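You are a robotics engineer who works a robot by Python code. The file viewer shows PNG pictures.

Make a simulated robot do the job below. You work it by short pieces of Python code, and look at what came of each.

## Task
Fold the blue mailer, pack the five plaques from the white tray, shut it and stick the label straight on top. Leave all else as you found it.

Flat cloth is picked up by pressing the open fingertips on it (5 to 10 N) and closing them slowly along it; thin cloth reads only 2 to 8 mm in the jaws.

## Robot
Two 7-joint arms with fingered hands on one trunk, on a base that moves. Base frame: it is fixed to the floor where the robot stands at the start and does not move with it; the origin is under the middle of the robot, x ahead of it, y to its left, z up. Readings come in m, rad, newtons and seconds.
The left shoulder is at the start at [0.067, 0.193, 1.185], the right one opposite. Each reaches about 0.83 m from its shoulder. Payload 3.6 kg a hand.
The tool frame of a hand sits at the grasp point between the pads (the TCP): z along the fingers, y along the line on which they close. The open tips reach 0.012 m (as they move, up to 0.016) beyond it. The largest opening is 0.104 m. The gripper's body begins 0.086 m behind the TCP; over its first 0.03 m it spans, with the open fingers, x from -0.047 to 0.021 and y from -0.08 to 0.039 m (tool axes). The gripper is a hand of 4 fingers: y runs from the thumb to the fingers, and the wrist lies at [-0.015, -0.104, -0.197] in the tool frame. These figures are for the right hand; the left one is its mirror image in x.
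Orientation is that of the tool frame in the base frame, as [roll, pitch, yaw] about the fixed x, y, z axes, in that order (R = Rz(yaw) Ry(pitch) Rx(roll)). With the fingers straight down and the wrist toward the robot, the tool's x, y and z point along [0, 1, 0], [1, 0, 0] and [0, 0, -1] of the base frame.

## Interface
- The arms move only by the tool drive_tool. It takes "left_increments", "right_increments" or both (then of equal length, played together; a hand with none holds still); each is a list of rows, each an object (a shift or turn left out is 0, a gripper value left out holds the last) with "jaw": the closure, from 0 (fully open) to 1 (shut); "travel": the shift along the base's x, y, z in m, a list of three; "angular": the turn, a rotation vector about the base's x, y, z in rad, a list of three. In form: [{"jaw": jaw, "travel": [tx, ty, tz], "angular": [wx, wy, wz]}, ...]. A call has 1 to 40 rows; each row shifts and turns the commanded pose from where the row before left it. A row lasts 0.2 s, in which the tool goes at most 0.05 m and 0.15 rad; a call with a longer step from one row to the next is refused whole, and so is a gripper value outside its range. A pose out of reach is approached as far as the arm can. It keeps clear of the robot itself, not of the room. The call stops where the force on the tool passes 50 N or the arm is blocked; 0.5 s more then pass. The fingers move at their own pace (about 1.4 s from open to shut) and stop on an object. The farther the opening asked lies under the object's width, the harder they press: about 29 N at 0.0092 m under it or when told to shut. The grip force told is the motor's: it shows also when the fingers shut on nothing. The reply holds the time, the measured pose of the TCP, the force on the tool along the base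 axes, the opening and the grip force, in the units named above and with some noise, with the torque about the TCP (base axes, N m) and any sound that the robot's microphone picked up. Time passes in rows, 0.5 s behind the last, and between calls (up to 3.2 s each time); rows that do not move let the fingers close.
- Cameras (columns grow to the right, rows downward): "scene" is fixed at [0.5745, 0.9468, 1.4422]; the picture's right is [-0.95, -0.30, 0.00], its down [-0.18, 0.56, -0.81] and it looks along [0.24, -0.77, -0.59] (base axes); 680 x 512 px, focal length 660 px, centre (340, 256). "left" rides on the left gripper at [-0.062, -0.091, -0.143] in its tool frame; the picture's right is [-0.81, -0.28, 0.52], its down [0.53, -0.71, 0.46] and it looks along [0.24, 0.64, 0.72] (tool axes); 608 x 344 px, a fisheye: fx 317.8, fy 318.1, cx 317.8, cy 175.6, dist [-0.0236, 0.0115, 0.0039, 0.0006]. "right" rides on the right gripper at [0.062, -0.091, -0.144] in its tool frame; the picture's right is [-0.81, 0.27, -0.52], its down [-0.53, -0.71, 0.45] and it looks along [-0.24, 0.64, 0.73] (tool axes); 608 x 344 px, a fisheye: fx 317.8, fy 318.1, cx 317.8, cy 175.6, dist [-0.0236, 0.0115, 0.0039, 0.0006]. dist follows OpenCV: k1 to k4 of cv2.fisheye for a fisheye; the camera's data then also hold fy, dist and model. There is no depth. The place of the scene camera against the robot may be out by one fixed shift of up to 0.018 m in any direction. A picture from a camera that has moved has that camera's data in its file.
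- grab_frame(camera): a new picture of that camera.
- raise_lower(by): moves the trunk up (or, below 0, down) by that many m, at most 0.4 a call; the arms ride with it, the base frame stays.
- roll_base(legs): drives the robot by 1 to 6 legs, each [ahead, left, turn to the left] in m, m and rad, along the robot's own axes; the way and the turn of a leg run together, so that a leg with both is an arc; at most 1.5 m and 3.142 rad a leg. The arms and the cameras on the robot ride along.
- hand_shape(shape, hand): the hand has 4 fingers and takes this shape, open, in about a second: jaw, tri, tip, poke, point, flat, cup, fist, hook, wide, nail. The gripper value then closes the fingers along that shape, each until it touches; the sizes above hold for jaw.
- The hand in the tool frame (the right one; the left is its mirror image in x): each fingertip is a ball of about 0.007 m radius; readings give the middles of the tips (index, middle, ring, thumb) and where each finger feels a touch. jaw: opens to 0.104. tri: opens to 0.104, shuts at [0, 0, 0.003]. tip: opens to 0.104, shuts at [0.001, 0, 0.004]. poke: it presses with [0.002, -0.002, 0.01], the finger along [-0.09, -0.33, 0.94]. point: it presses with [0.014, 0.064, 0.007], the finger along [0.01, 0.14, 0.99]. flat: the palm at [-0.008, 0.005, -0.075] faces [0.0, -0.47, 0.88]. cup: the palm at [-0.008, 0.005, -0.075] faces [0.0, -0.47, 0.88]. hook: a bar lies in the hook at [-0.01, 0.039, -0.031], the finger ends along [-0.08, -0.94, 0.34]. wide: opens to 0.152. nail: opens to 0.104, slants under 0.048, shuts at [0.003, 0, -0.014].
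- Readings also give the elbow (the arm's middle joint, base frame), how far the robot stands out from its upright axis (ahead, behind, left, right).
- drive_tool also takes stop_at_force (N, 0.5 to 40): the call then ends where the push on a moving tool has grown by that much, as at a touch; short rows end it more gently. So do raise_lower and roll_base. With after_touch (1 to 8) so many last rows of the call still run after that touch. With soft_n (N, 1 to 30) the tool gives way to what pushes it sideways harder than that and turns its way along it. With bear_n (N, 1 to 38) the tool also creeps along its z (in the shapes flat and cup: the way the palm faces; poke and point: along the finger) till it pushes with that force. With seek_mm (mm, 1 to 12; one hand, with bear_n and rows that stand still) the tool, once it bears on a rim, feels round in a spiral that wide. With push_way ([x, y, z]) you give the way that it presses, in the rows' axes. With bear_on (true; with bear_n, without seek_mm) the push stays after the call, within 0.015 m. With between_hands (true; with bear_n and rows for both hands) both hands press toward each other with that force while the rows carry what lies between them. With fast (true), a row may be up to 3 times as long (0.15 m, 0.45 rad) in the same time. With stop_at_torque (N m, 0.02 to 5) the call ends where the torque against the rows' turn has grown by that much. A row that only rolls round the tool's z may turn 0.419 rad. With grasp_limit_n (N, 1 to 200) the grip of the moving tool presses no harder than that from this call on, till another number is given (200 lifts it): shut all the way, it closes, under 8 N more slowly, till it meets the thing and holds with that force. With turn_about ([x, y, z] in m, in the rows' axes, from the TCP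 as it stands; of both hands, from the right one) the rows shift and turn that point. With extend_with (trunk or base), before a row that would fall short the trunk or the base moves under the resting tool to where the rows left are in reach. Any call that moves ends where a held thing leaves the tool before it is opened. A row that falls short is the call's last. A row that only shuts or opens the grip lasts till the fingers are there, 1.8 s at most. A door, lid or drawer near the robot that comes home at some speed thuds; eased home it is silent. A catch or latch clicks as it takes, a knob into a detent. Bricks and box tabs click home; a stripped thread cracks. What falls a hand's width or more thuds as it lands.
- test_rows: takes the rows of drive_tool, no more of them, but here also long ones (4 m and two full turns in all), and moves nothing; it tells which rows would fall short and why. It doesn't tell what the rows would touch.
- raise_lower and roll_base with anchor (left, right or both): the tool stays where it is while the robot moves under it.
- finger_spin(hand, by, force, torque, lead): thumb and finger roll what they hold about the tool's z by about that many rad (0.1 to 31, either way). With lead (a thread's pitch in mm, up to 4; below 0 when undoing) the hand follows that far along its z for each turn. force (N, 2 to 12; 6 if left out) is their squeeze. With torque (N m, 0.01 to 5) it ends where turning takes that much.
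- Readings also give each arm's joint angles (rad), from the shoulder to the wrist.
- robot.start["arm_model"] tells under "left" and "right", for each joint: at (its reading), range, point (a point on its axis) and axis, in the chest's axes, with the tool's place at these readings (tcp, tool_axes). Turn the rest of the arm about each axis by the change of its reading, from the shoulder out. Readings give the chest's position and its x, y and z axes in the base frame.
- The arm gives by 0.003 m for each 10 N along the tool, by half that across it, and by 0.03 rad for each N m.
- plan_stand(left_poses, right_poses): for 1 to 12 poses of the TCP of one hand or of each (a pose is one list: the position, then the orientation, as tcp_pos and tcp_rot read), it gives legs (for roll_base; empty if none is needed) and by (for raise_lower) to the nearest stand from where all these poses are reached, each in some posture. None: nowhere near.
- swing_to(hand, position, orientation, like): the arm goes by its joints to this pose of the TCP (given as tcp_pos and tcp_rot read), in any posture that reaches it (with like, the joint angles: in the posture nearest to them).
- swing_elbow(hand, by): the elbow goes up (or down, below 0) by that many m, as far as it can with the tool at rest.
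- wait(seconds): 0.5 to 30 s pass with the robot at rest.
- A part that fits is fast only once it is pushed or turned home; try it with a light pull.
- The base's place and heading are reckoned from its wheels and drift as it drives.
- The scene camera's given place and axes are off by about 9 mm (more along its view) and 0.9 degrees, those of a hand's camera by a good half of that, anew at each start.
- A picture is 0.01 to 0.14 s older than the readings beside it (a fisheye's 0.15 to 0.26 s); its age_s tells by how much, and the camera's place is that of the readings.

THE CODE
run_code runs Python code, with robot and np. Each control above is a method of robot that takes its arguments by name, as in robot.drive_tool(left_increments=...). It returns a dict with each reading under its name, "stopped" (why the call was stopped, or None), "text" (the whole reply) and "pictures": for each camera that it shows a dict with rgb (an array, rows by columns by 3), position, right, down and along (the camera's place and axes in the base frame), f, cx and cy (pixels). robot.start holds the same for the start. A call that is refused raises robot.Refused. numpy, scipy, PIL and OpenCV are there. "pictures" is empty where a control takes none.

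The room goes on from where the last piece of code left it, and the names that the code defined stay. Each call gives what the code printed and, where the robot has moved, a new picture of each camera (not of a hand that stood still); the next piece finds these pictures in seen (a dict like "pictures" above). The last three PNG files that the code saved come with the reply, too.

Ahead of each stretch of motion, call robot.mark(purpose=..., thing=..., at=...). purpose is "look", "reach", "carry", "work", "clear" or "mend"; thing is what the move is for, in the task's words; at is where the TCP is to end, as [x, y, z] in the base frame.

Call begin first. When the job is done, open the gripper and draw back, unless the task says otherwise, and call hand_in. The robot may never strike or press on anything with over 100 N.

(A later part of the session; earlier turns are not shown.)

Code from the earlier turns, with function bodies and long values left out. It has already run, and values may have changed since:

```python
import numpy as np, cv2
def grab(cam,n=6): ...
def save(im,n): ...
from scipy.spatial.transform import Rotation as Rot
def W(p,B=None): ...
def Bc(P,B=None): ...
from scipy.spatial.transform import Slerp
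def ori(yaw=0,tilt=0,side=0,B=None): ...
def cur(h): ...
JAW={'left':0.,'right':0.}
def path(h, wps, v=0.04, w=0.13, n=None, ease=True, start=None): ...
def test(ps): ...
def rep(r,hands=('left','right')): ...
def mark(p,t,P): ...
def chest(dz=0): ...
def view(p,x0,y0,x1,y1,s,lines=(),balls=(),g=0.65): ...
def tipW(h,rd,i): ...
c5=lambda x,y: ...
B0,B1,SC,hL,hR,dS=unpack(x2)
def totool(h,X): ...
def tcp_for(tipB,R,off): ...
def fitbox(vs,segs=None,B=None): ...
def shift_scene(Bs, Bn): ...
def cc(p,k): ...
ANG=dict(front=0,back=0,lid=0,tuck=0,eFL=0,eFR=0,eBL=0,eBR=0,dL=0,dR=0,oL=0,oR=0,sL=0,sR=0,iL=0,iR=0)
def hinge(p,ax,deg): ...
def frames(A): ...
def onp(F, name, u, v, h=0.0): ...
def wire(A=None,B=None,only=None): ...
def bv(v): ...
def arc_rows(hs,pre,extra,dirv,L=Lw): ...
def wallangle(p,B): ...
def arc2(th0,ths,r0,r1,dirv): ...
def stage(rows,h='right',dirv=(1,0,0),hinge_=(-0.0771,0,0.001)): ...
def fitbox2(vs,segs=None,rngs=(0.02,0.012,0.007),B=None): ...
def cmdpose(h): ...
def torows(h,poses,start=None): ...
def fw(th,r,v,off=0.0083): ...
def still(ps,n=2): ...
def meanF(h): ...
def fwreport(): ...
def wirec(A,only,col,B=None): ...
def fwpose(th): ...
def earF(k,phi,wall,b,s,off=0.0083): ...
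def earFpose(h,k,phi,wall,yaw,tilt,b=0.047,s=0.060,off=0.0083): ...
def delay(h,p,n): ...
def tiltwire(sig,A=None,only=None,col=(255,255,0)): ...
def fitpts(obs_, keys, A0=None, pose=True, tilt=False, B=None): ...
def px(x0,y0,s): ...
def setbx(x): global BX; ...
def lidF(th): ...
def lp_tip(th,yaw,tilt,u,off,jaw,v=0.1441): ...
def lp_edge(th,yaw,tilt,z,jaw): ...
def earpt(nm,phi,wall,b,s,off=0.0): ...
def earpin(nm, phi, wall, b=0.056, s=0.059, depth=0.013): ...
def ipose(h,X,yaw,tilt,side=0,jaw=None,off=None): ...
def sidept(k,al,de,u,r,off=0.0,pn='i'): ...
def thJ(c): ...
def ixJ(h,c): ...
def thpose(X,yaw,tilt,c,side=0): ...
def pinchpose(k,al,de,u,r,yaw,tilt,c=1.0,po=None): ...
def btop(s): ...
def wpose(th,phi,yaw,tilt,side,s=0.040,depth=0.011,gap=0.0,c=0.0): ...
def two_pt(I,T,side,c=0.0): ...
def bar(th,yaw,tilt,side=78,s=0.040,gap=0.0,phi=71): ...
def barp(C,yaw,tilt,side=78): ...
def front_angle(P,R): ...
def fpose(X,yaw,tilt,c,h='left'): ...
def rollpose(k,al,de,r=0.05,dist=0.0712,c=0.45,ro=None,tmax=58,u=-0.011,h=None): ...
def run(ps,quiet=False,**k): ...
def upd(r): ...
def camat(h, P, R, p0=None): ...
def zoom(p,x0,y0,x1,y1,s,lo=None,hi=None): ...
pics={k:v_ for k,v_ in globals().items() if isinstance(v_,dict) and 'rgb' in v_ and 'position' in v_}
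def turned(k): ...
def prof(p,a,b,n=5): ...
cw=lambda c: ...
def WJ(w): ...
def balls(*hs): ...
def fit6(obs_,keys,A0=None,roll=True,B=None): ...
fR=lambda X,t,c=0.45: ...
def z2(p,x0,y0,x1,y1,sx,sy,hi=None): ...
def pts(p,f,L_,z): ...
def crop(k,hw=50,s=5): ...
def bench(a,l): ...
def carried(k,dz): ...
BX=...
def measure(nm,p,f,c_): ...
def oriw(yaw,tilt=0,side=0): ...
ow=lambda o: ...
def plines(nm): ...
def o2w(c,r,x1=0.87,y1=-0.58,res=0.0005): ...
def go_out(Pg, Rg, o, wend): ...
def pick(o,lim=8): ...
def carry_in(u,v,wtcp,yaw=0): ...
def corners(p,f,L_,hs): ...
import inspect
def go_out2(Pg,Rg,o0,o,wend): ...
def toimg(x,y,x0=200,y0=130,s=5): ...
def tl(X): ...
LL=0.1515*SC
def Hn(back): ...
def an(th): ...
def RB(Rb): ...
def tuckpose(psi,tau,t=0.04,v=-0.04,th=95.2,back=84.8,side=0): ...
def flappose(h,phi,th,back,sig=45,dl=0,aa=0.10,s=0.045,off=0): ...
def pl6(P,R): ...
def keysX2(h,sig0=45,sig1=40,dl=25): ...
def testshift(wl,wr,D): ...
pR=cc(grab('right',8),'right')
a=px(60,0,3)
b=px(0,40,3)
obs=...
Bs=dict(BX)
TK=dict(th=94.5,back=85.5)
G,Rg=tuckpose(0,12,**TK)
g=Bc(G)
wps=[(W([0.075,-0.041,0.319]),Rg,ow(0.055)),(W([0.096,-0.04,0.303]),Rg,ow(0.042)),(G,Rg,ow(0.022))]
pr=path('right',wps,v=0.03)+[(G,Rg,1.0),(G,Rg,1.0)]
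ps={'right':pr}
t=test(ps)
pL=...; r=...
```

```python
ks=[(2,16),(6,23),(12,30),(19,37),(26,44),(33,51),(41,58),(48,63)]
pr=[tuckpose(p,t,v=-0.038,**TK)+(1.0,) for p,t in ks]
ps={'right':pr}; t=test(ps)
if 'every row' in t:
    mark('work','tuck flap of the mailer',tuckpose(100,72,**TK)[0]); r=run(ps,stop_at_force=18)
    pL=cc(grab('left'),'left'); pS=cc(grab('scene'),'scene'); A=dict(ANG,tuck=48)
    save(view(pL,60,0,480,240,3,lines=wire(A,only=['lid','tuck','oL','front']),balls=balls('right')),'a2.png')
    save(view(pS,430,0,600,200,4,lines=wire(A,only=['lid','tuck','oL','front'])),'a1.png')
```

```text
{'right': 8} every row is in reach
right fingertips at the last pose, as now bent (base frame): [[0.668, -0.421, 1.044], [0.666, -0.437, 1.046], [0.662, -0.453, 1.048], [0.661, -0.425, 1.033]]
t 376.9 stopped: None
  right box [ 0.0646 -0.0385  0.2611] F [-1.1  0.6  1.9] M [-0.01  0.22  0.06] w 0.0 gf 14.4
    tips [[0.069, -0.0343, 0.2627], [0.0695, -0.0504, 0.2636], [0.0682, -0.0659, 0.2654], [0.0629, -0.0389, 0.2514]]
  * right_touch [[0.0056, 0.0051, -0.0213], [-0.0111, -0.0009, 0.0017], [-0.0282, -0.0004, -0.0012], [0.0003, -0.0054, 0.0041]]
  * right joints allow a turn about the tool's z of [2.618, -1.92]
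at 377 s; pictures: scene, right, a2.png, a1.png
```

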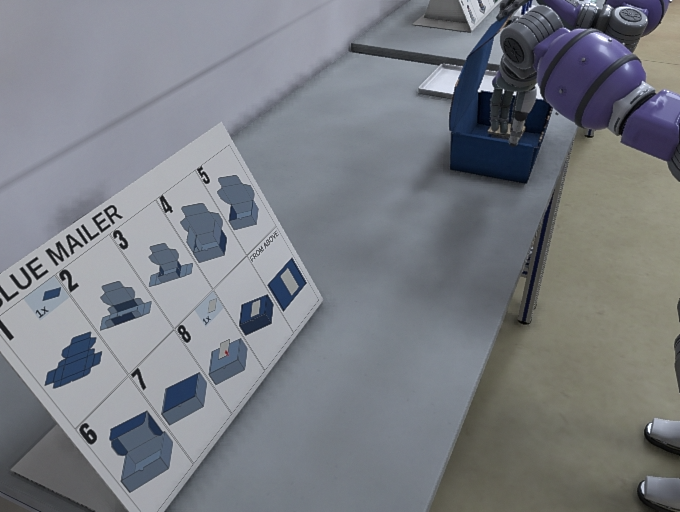

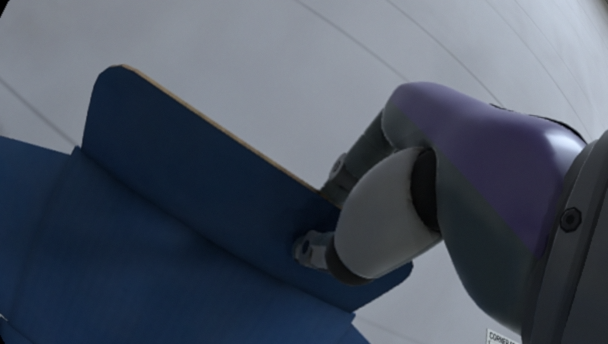

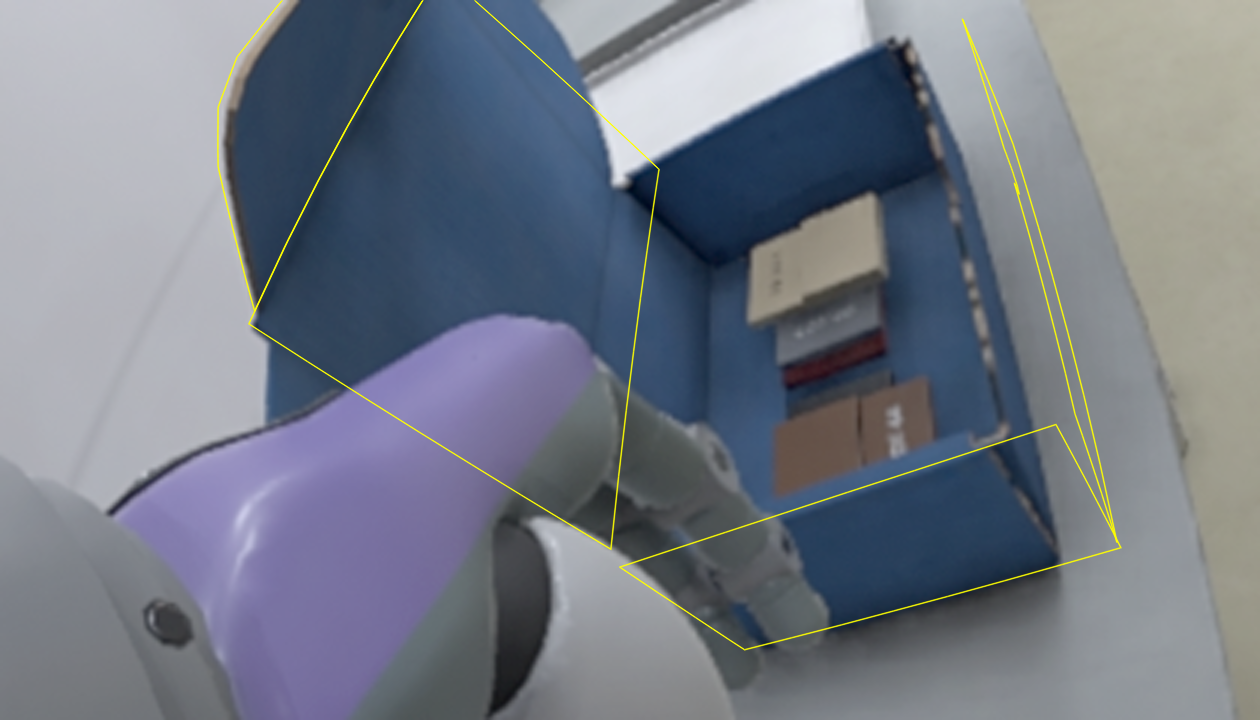

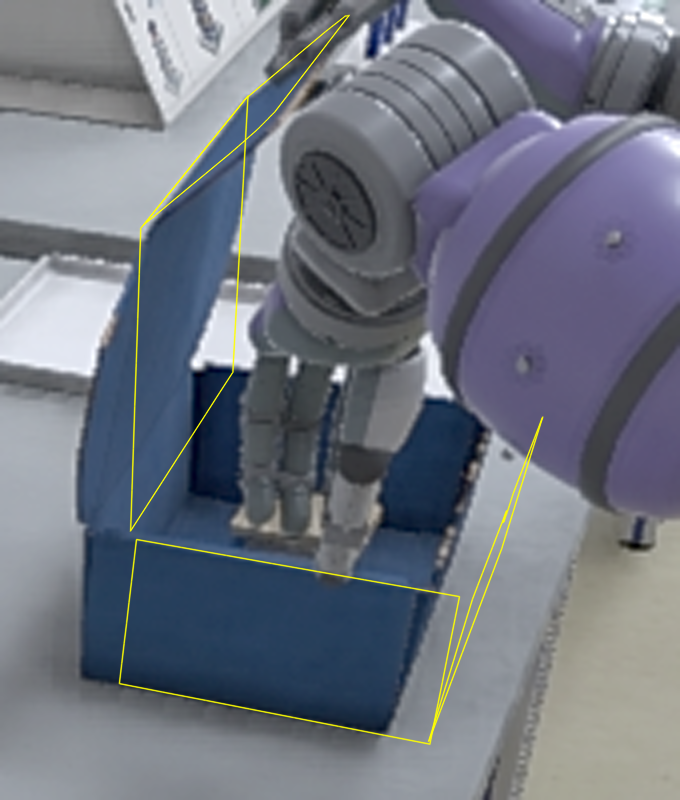

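```python
a=px(60,0,3); s_=px(430,0,4)
obs=[(pL,'oL',(-0.0785,0.12),a(1058,560)),(pL,'lid',(0.3095,0.111),a(252,328)),(pL,'front',(-0.157,0.1175),a(1005,435)),(pL,'front',(-0.157,-0.1175),a(908,42)),(pL,'back',(0.158,-0.1175),a(612,187)),(pL,'tuck',(0.376,0.1),a(238,85)),
     (pS,'oL',(-0.0785,0.12),s_(388,733)),(pS,'oL',(0.0785,0.12),s_(80,676)),(pS,'lid',(0.3095,0.111),s_(145,232)),(pS,'back',(0.158,0.1175),s_(86,530))]
x=fit6(obs,['front','back','lid','tuck'],A0=dict(ANG,tuck=40,lid=8),roll=False)
Bt={'C':W([x[0],x[1],0])[:2],'th':BX['th']+np.radians(x[2])}; A=dict(ANG,**dict(zip(['front','back','lid','tuck'],x[4:])))
pR=cc(grab('right'),'right')
save(view(pL,60,0,480,240,3,lines=wire(A,Bt,only=['lid','tuck','oL','front','back']),balls=balls('right')),'a2.png')
save(view(pR,0,0,608,344,2,lines=wire(A,Bt,only=['lid','tuck','dL','dR']),balls=balls('right'),g=0.5),'a1.png')
```

```text
du dv [0.0262 0.0006] yaw 1.79 roll -0.00 {'front': 84.2, 'back': 87.1, 'lid': 8.6, 'tuck': 39.9} res [0.8, 0.1, 1.7, -2.0, -0.1, -1.4, -0.6, -0.2, 1.5, 0.6, -0.1, 4.2, -0.9, 0.1, -1.3, 0.5, 1.8, 0.1, -0.1, 0.3]
at 377 s; pictures: a2.png, a1.png
```

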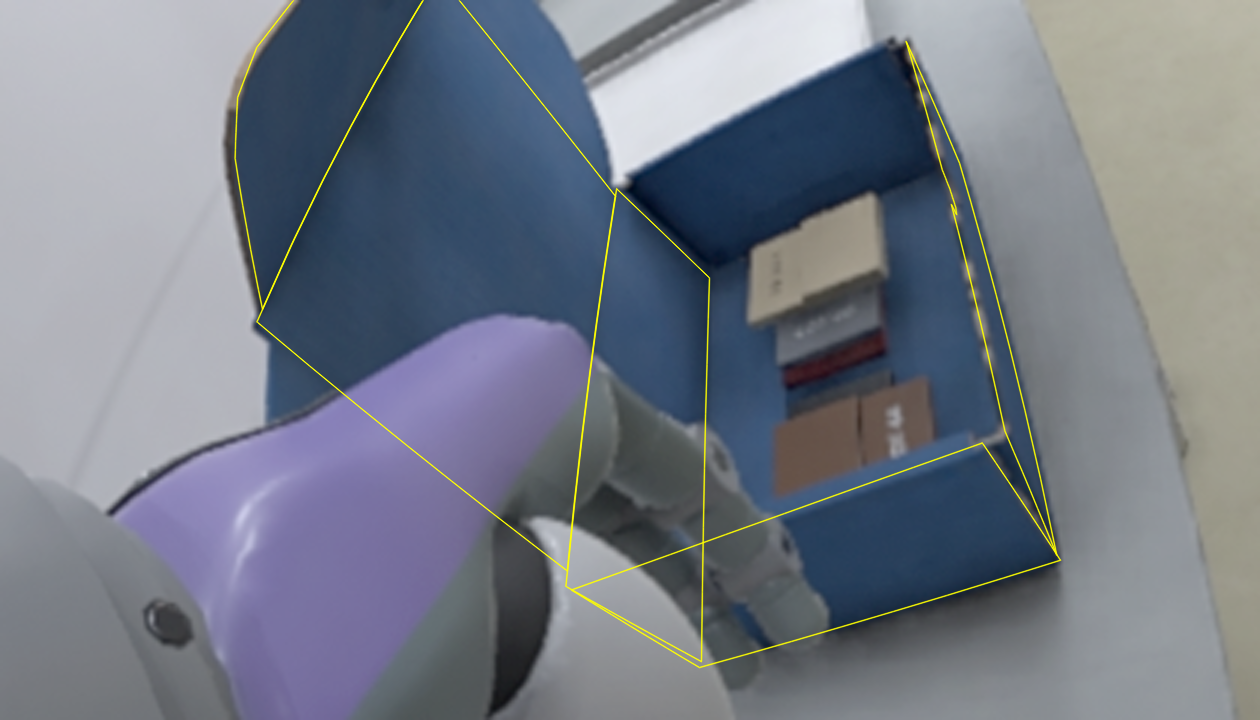

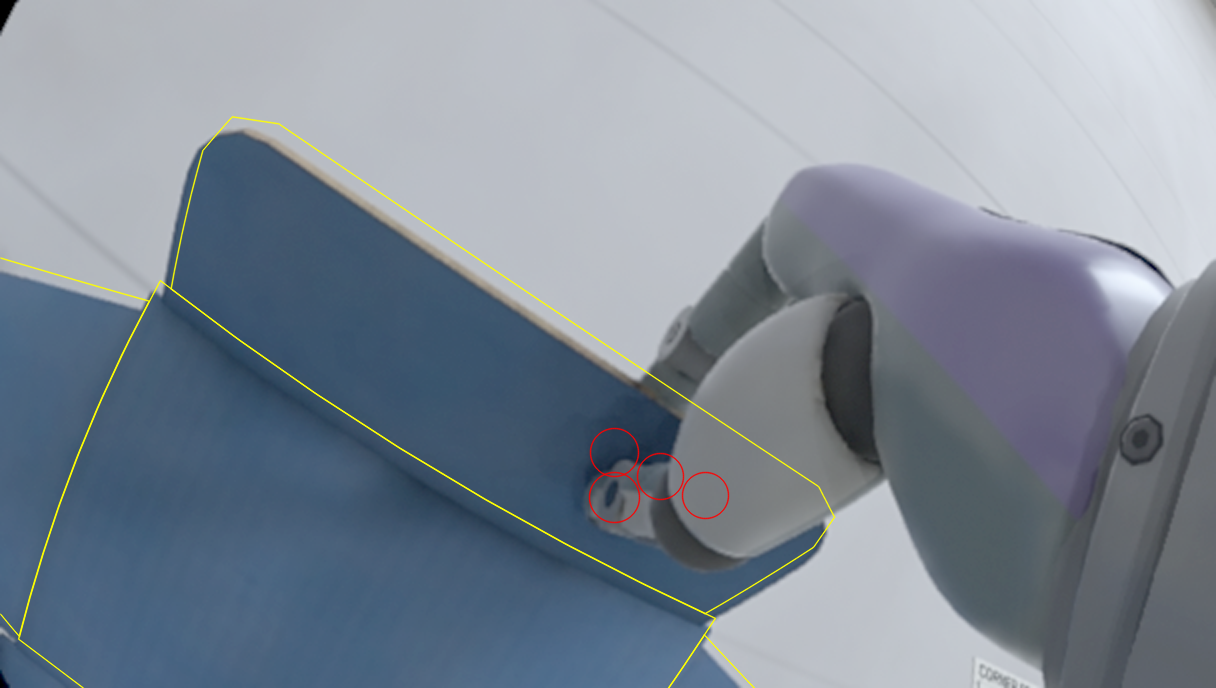

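```python
setbx([0.025,0.0,1.2]); ANG.update(front=84.5,back=87,lid=8.6,tuck=40)
def tuckpose(psi,tau,t=0.04,v=-0.04,th=95.2,back=84.8,side=0,yaw=0):
    a,n=an(th); K=Hn(back)+LL*a; p=np.radians(psi); d=a*np.cos(p)+n*np.sin(p); R=ori(yaw,tau,side)
    return W(K+t*d+[0,v,0])-0.003*R[:,2]+0.003*R[:,1],R
P,R=cur('right'); print(Bc(P),Bc(tuckpose(39,63,0.037,-0.039,84.4,87)[0]))
e0=P-tuckpose(39,63,0.037,-0.039,84.4,87)[0]
ks=[(44,66,84.4),(51,69,84.8),(59,72,85.3),(67,74,85.8),(75,76,86.3),(83,77,86.8),(91,78,87.3),(98,79,87.7),(103,80,88)]
pr=[]
for p,t,th in ks:
    Q,S=tuckpose(p,t,0.037,-0.039,th,86.5,yaw=-1.2); pr.append((Q+e0*(103-p)/64,S,1.0))
ps={'right':pr}; t=test(ps)
if 'every row' in t:
    mark('work','tuck flap of the mailer',pr[-1][0]); r=run(ps,stop_at_force=18)
    pL=cc(grab('left'),'left'); pS=cc(grab('scene'),'scene'); A=dict(ANG,back=86.5,lid=5.5,tuck=103)
    save(view(pL,60,0,480,240,3,lines=wire(A,only=['lid','tuck','oL','front']),balls=balls('right')),'a2.png')
    save(view(pS,430,0,600,200,4,lines=wire(A,only=['lid','tuck','oL','front'])),'a1.png')
```

```text
{'C': array([ 0.6277, -0.3816]), 'th': np.float64(-0.09250245035569948)} -5.300000000000001
[ 0.0388 -0.0393  0.2611] [ 0.0393 -0.039   0.2611]
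{'right': 9} every row is in reach
right fingertips at the last pose, as now bent (base frame): [[0.667, -0.421, 1.01], [0.665, -0.436, 1.011], [0.661, -0.453, 1.012], [0.664, -0.425, 0.997]]
t 379.2 stopped: None
  right box [ 0.0368 -0.0395  0.2298] F [-0.3  1.2  7. ] M [-0.07 -0.07 -0.01] w 0.0 gf 13.8
    tips [[0.0412, -0.0354, 0.2333], [0.0391, -0.0508, 0.2338], [0.0366, -0.0664, 0.235], [0.0372, -0.0393, 0.2205]]
  * right_touch [[0.0032, -0.0001, 0.0051], [-0.0114, -0.0014, 0.0034], [-0.0279, -0.0007, 0.001], [0.0001, -0.0045, 0.0017]]
  * right joints allow a turn about the tool's z of [2.618, -5.236]
at 379 s; pictures: scene, right, a2.png, a1.png
```

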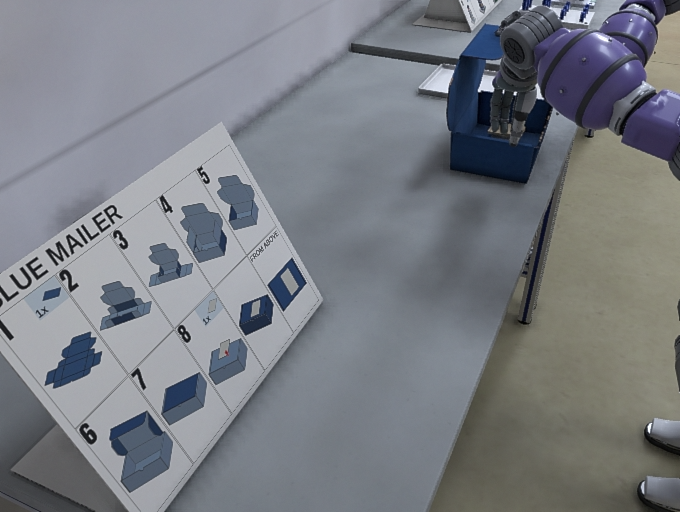

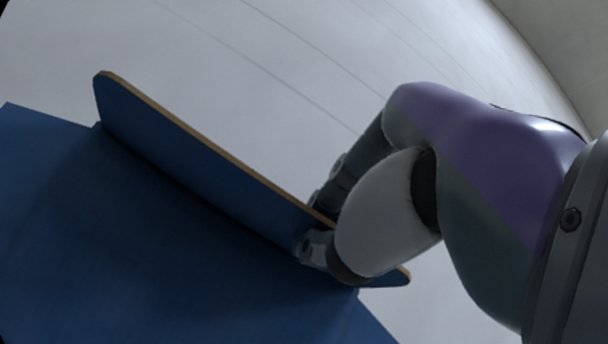

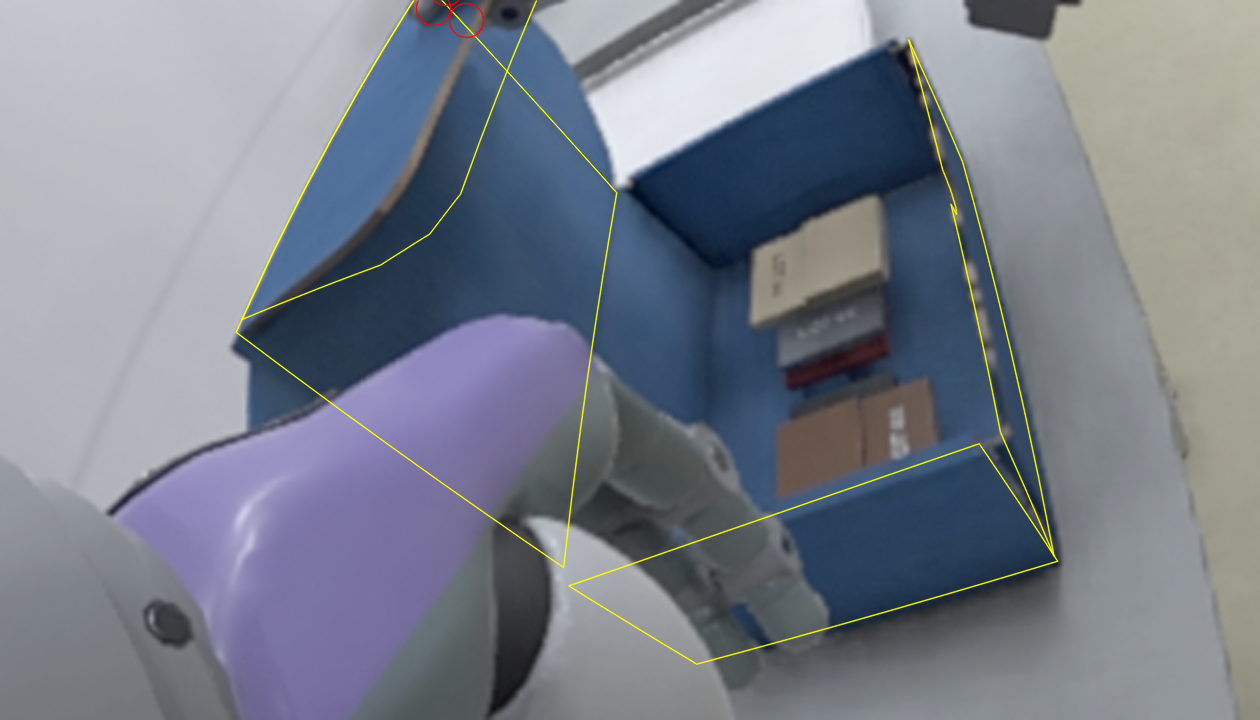

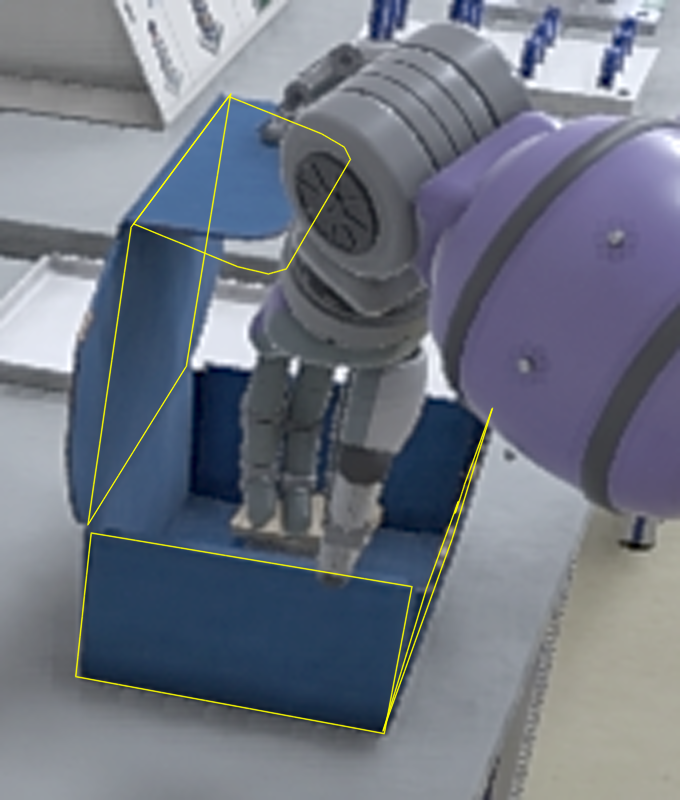

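```python
def flappose(h,phi,th,back,sig=45,dl=0,lead=0,aa=0.110,s=0.040,out=0.0,off=-0.002):
    m=1 if h=='left' else -1; a,n=an(th); ev=np.array([0,m,0.]); p=np.radians(phi); sg=np.radians(sig); q=np.radians(phi+lead)
    X=Hn(back)+aa*a+0.111*SC*ev+s*(ev*np.cos(p)+n*np.sin(p))
    es=ev*np.cos(q)+n*np.sin(q); y=-n*np.cos(q)+ev*np.sin(q); z=-(a*np.cos(sg)+es*np.sin(sg)); d=np.radians(dl)
    z2=z*np.cos(d)-y*np.sin(d); y2=y*np.cos(d)+z*np.sin(d); R=RB(np.c_[np.cross(y2,z2),y2,z2])
    return W(X)-(0.003+out)*R[:,2]-off*R[:,1],R
Pc,Rc=cmdpose('right'); b=Bc(Pc); print(b)
GR,RR=flappose('right',0,91.5,85.5,out=0.04); GL,RL_=flappose('left',0,91.5,85.5,out=0.04)
sl=Slerp([0,1],Rot.from_matrix([Rc,RR])); m=lambda k:sl(k).as_matrix()
p1=[(W(b+[0.0005,0,-0.006]),Rc,1.0),(W(b+[0.002,0,-0.012]),Rc,1.0),(W(b+[0.002,0,-0.012]),Rc,1.0),(W(b+[0.001,0,-0.004]),Rc,ow(0.02)),(W(b+[0,0,0.008]),Rc,ow(0.04)),(W(b+[-0.002,-0.002,0.022]),Rc,ow(0.06))]
j0=JAW['right']; JAW['right']=ow(0.06)
p2=path('right',[(W([0.022,-0.075,0.266]),m(0.05),ow(0.06)),(W([0.018,-0.15,0.275]),m(0.25),ow(0.06)),(W([0.04,-0.205,0.258]),m(0.75),ow(0.05)),(flappose('right',0,91.5,85.5,out=0.062)[0]-0.008*RR[:,1],RR,ow(0.045)),(GR,RR,ow(0.045))],v=0.035,w=0.14,start=p1[-1][:2]); JAW['right']=j0
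PL,RL=cur('left'); sl2=Slerp([0,1],Rot.from_matrix([RL,RL_])); m2=lambda k:sl2(k).as_matrix(); print(Bc(PL),Bc(GL))
jl=1-0.045/0.104
q2=path('left',[(W([0.0,0.225,0.19]),m2(0.5),jl),(W([0.055,0.215,0.24]),m2(0.92),jl),(flappose('left',0,91.5,85.5,out=0.062)[0]-0.004*RL_[:,1],RL_,jl),(GL,RL_,jl)],n=len(p2))
ps={'right':p1+p2,'left':[(PL,RL,JAW['left'])]*len(p1)+q2}
t=test(ps)
for h in ps: print(h,[Bc(p[0]).round(3).tolist() for p in ps[h]])
```

```text
[ 0.0371 -0.0397  0.2287]
[-0.0475  0.2133  0.1406] [0.089  0.1808 0.2209]
{'right': 20, 'left': 20} every row is in reach
left fingertips at the last pose, as now bent (base frame): [[0.755, -0.219, 1.004], [0.755, -0.207, 0.991], [0.757, -0.192, 0.982], [0.71, -0.21, 1.0]]
right fingertips at the last pose, as now bent (base frame): [[0.706, -0.565, 1.0], [0.704, -0.577, 0.991], [0.703, -0.589, 0.981], [0.692, -0.568, 0.999]]
right [[0.038, -0.04, 0.223], [0.039, -0.04, 0.217], [0.039, -0.04, 0.217], [0.038, -0.04, 0.225], [0.037, -0.04, 0.237], [0.035, -0.042, 0.251], [0.028, -0.056, 0.259], [0.02, -0.087, 0.268], [0.018, -0.123, 0.273], [0.018, -0.15, 0.275], [0.02, -0.165, 0.274], [0.023, -0.179, 0.272], [0.027, -0.19, 0.269], [0.031, -0.199, 0.266], [0.036, -0.204, 0.262], [0.041, -0.205, 0.257], [0.052, -0.203, 0.252], [0.069, -0.2, 0.245], [0.084, -0.194, 0.234], [0.089, -0.181, 0.221]]
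left [[-0.047, 0.213, 0.141], [-0.047, 0.213, 0.141], [-0.047, 0.213, 0.141], [-0.047, 0.213, 0.141], [-0.047, 0.213, 0.141], [-0.047, 0.213, 0.141], [-0.044, 0.215, 0.144], [-0.038, 0.218, 0.152], [-0.03, 0.22, 0.159], [-0.023, 0.222, 0.167], [-0.015, 0.223, 0.176], [-0.006, 0.224, 0.184], [0.003, 0.225, 0.193], [0.011, 0.225, 0.204], [0.019, 0.224, 0.217], [0.029, 0.222, 0.229], [0.041, 0.219, 0.237], [0.057, 0.214, 0.24], [0.086, 0.194, 0.235], [0.089, 0.181, 0.221]]
at 379 s; pictures: scene
```

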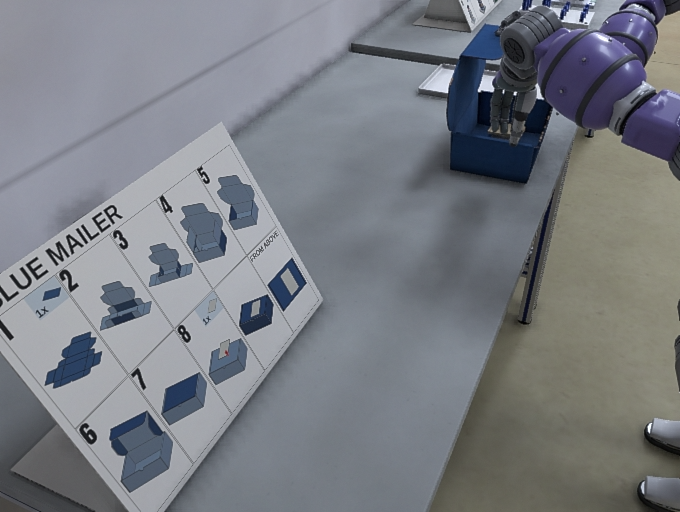

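```python
mark('work','tuck flap of the mailer',p1[2][0])
r=run({'right':p1[:3]})
pLa=cc(grab('left'),'left')
if not r['stopped']:
    mark('reach','dust flaps of the mailer',GR)
    ps={'right':p1[3:]+p2,'left':[(PL,RL,JAW['left'])]*3+q2}
    r=run(ps)
pL=cc(grab('left'),'left'); pR=cc(grab('right'),'right'); pS=cc(grab('scene'),'scene'); A=dict(ANG,back=85.5,lid=3,tuck=50)
on=['lid','tuck','dL','dR','oL','oR','front','back']
save(view(pL,0,0,608,344,2,lines=wire(A,only=on),balls=balls('left'),g=0.5),'a2.png')
save(view(pR,0,0,608,344,2,lines=wire(A,only=on),balls=balls('right'),g=0.5),'a3.png')
save(np.concatenate([view(pS,430,0,600,200,4,lines=wire(A,only=['lid','tuck','oL','front','dL'])),view(pLa,120,0,290,200,4,lines=wire(dict(A,lid=5,tuck=100),only=['lid','tuck']))],1),'a1.png')
```

```text
t 379.8 stopped: None
  right box [ 0.0401 -0.0398  0.2221] F [-0.8 -1.   9.9] M [-0.07 -0.3   0.  ] w 0.0 gf 14.2
    tips [[0.0457, -0.0359, 0.2261], [0.0435, -0.051, 0.2263], [0.0402, -0.0681, 0.2255], [0.0426, -0.0396, 0.2124]]
  * right_touch [[0.0036, 0.001, 0.0061], [-0.0129, 0.0012, 0.0067], [-0.0265, -0.0015, 0.0022], [0.0001, -0.0031, 0.0007]]
  * right joints allow a turn about the tool's z of [2.618, -5.236]
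t 385.8 stopped: None
  right box [ 0.0887 -0.1815  0.2155] F [ 0.7 -0.4 -0.9] M [ 0.   -0.03  0.  ] w 0.0457 gf 0.1
    tips [[0.118, -0.1741, 0.2167], [0.1182, -0.1858, 0.2045], [0.1193, -0.2, 0.1948], [0.0578, -0.1788, 0.2144]]
  left box [0.0892 0.1805 0.2199] F [ 0.5 -0.4  0.2] M [ 0.02  0.01 -0.01] w 0.0438 gf 0.1
    tips [[0.1187, 0.1726, 0.2202], [0.1174, 0.1861, 0.2093], [0.1192, 0.2005, 0.199], [0.059, 0.1778, 0.2192]]
  * left joints allow a turn about the tool's z of [1.047, -1.745]
  * right joints allow a turn about the tool's z of [1.571, -0.873]
at 386 s; pictures: scene, right, left, a2.png, a3.png, a1.png
```

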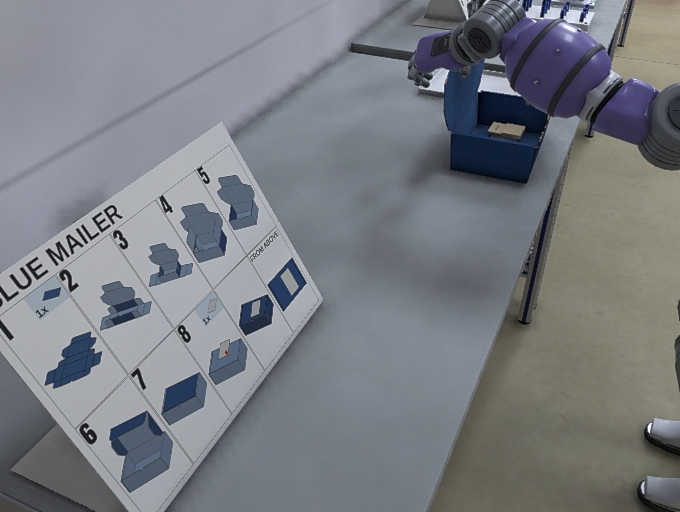

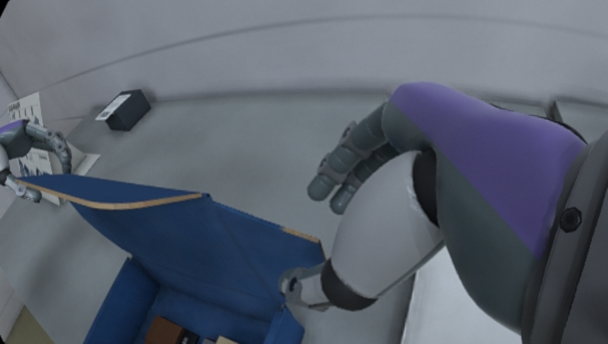

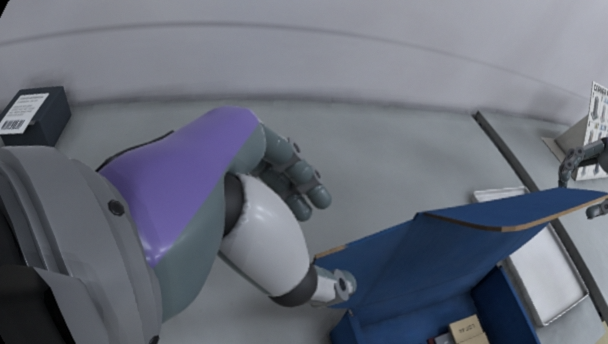

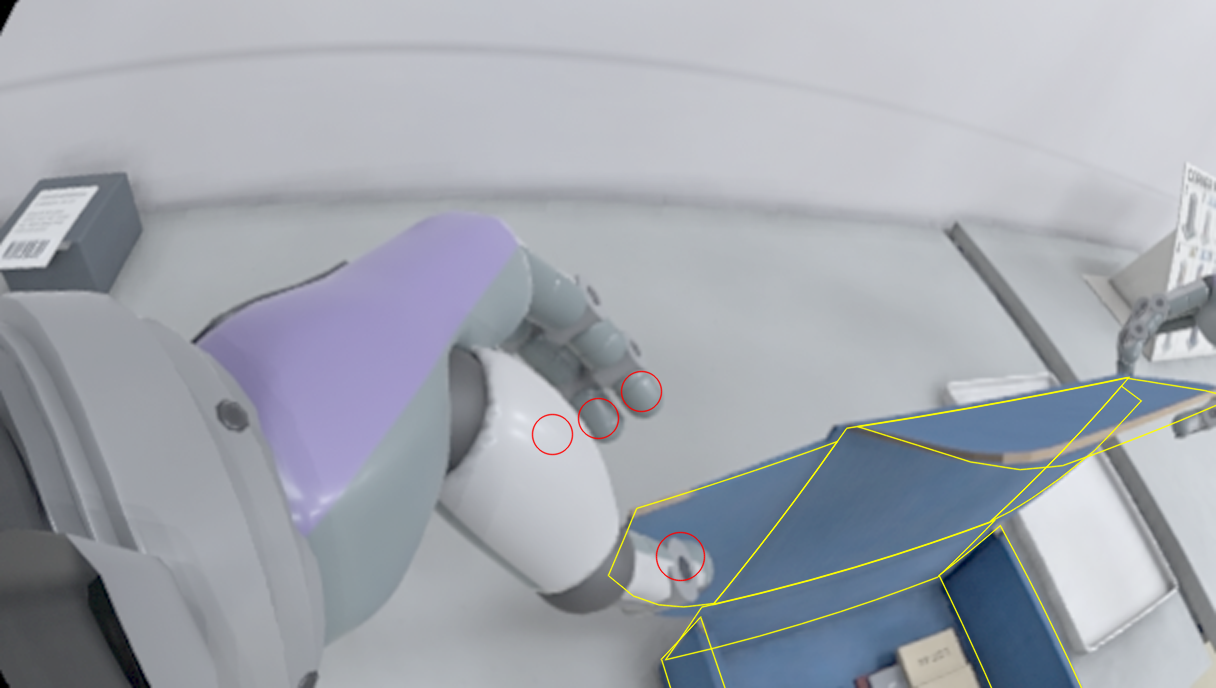

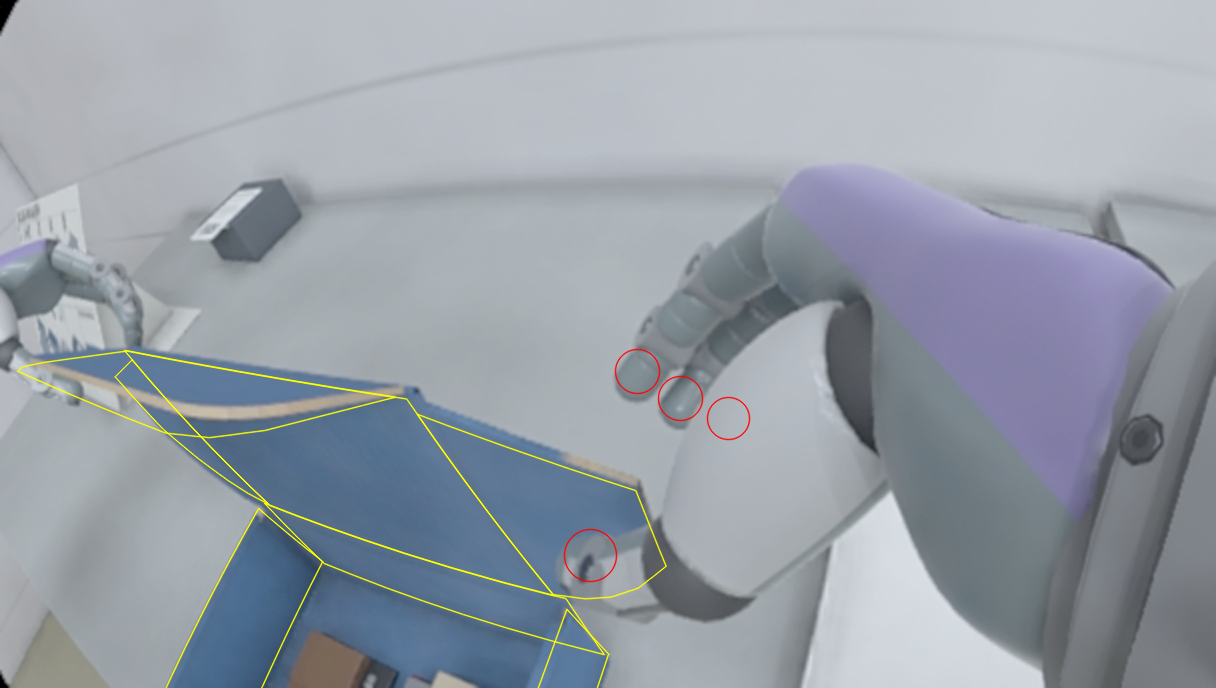

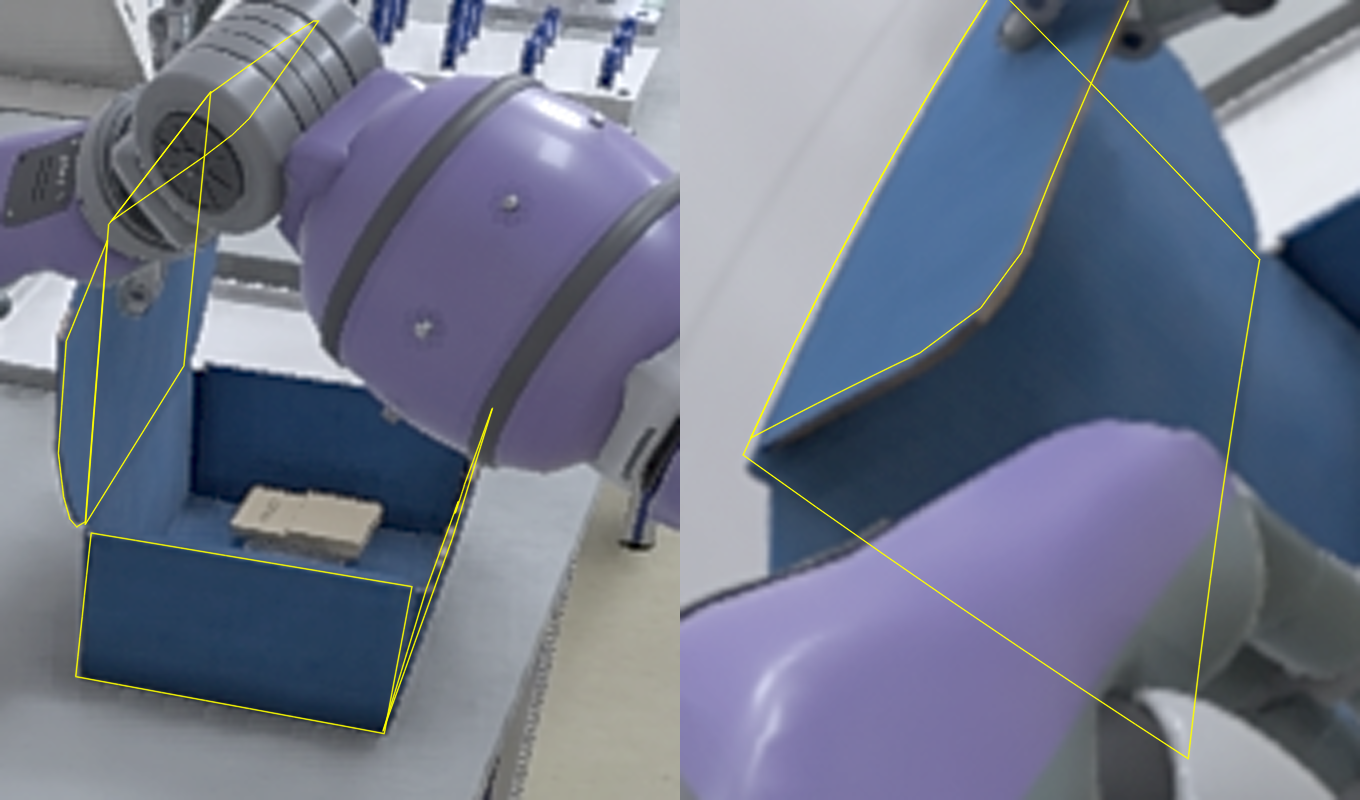

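```python
pL=cc(grab('left',12),'left'); pR=cc(grab('right',12),'right'); pics['Ld']=pL; pics['Rd']=pR
c=px(0,0,2)
obs=[(pL,'dL',(0.278,0.18),c(634,508)),(pL,'lid',(0.3095,0.111),c(838,427)),(pL,'lid',(0.3095,-0.111),c(1126,378)),(pL,'back',(0.158,0.1175),c(700,610)),(pL,'back',(0.158,-0.1175),c(998,521)),(pL,'tuck',(0.376,0.1),c(1008,458)),
     (pR,'dR',(0.278,-0.18),c(640,484)),(pR,'lid',(0.3095,-0.111),c(416,389)),(pR,'lid',(0.3095,0.111),c(127,350)),(pR,'back',(0.158,0.1175),c(263,503)),(pR,'back',(0.158,-0.1175),c(568,597)),(pR,'tuck',(0.376,-0.1),c(228,413))]
A0=dict(ANG,back=85.5,lid=3,tuck=45)
x=fit6(obs,['back','lid','tuck'],A0=A0,roll=False)
x1=fit6(obs[:6],['lid','tuck'],A0=A0,roll=False); x2=fit6(obs[6:],['lid','tuck'],A0=A0,roll=False)
```

```text
du dv [-0.0139 -0.0005] yaw 0.52 roll 0.00 {'back': 75.4, 'lid': 11.6, 'tuck': 48.7} res [-0.6, 0.2, 0.5, -0.4, -2.2, -2.1, 0.2, 0.3, -3.1, -0.0, 1.4, -1.5, 0.3, -1.4, 0.2, 1.4, 1.3, -0.2, 1.2, 1.6, -0.3, 0.6, -1.8, 1.5]
du dv [-0.0021  0.0022] yaw -0.14 roll 0.00 {'lid': 1.6, 'tuck': 49.6} res [-2.0, -1.0, 0.9, -1.1, 0.2, -1.0, -0.3, 0.5, -1.6, 1.4, 2.6, 0.2]
du dv [-0.0005 -0.0019] yaw 0.47 roll -0.00 {'lid': 1.5, 'tuck': 48.9} res [1.8, -2.1, 0.1, -0.0, 0.5, -1.4, 0.7, 1.2, 0.3, 0.7, -3.5, 0.2]
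at 386 s; pictures: none, as the robot has not moved
```

```python
setbx([-0.001,0,0.1]); ANG.update(back=85.5,lid=1.5,tuck=48)
ps={}
for h in('left','right'):
    J=(lambda o:1-o/0.104) if h=='left' else ow
    ps[h]=[flappose(h,0,93,85.5,out=o,lead=l)+(J(w),) for o,l,w in[(0.03,1,0.04),(0.015,4,0.03),(0.004,7,0.02),(0,8,0.012),(0,8,0.0),(0,8,0.0)]]
t=test(ps)
if 'every row' in t:
    mark('reach','dust flaps of the mailer',ps['right'][-1][0]); r=run(ps,grasp_limit_n=14)
    pL=cc(grab('left'),'left'); pR=cc(grab('right'),'right')
    save(view(pL,0,0,608,344,2,lines=wire(only=on),balls=balls('left'),g=0.5),'a2.png')
    save(view(pR,0,0,608,344,2,lines=wire(only=on),balls=balls('right'),g=0.5),'a3.png')
```

```text
{'C': array([ 0.6267, -0.3815]), 'th': np.float64(-0.09075712110370515)} -5.200000000000001
{'left': 6, 'right': 6} every row is in reach
left fingertips at the last pose, as now bent (base frame): [[0.762, -0.243, 0.976], [0.76, -0.231, 0.964], [0.76, -0.216, 0.955], [0.702, -0.241, 0.975]]
right fingertips at the last pose, as now bent (base frame): [[0.734, -0.541, 0.973], [0.731, -0.553, 0.961], [0.729, -0.567, 0.953], [0.674, -0.532, 0.973]]
t 388.7 stopped: None
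  left box [0.0922 0.1525 0.195 ] F [ 0.  -0.4 -0.3] M [-0.   -0.08 -0.04] w 0.0007 gf 14.0
    tips [[0.0964, 0.1477, 0.1964], [0.0946, 0.1578, 0.1837], [0.0928, 0.1722, 0.1749], [0.0836, 0.1493, 0.1936]]
  right box [ 0.0916 -0.1507  0.1917] F [ 0.1  0.5 -0.1] M [-0.03 -0.07  0.01] w 0.0003 gf 14.5
    tips [[0.0961, -0.1453, 0.1914], [0.0958, -0.1559, 0.181], [0.0941, -0.1723, 0.1724], [0.0839, -0.1477, 0.1904]]
  * left_mean force [0.01, -0.96, -0.37]
  * left_touch [[-0.0047, -0.0004, 0.0033], [0.0105, -0.0013, 0.0044], [0.028, -0.0006, 0.0005], [0.0004, -0.0037, 0.003]]
  * right_mean force [0.36, 0.93, -0.16]
  * right_touch [[0.0047, 0.0007, 0.0041], [-0.0108, 0.0, 0.0045], [-0.0284, 0.0001, -0.0014], [0.0001, -0.0031, 0.0025]]
  * left joints allow a turn about the tool's z of [1.396, -1.745]
  * right joints allow a turn about the tool's z of [1.571, -1.047]
at 389 s; pictures: scene, right, left, a2.png, a3.png
```

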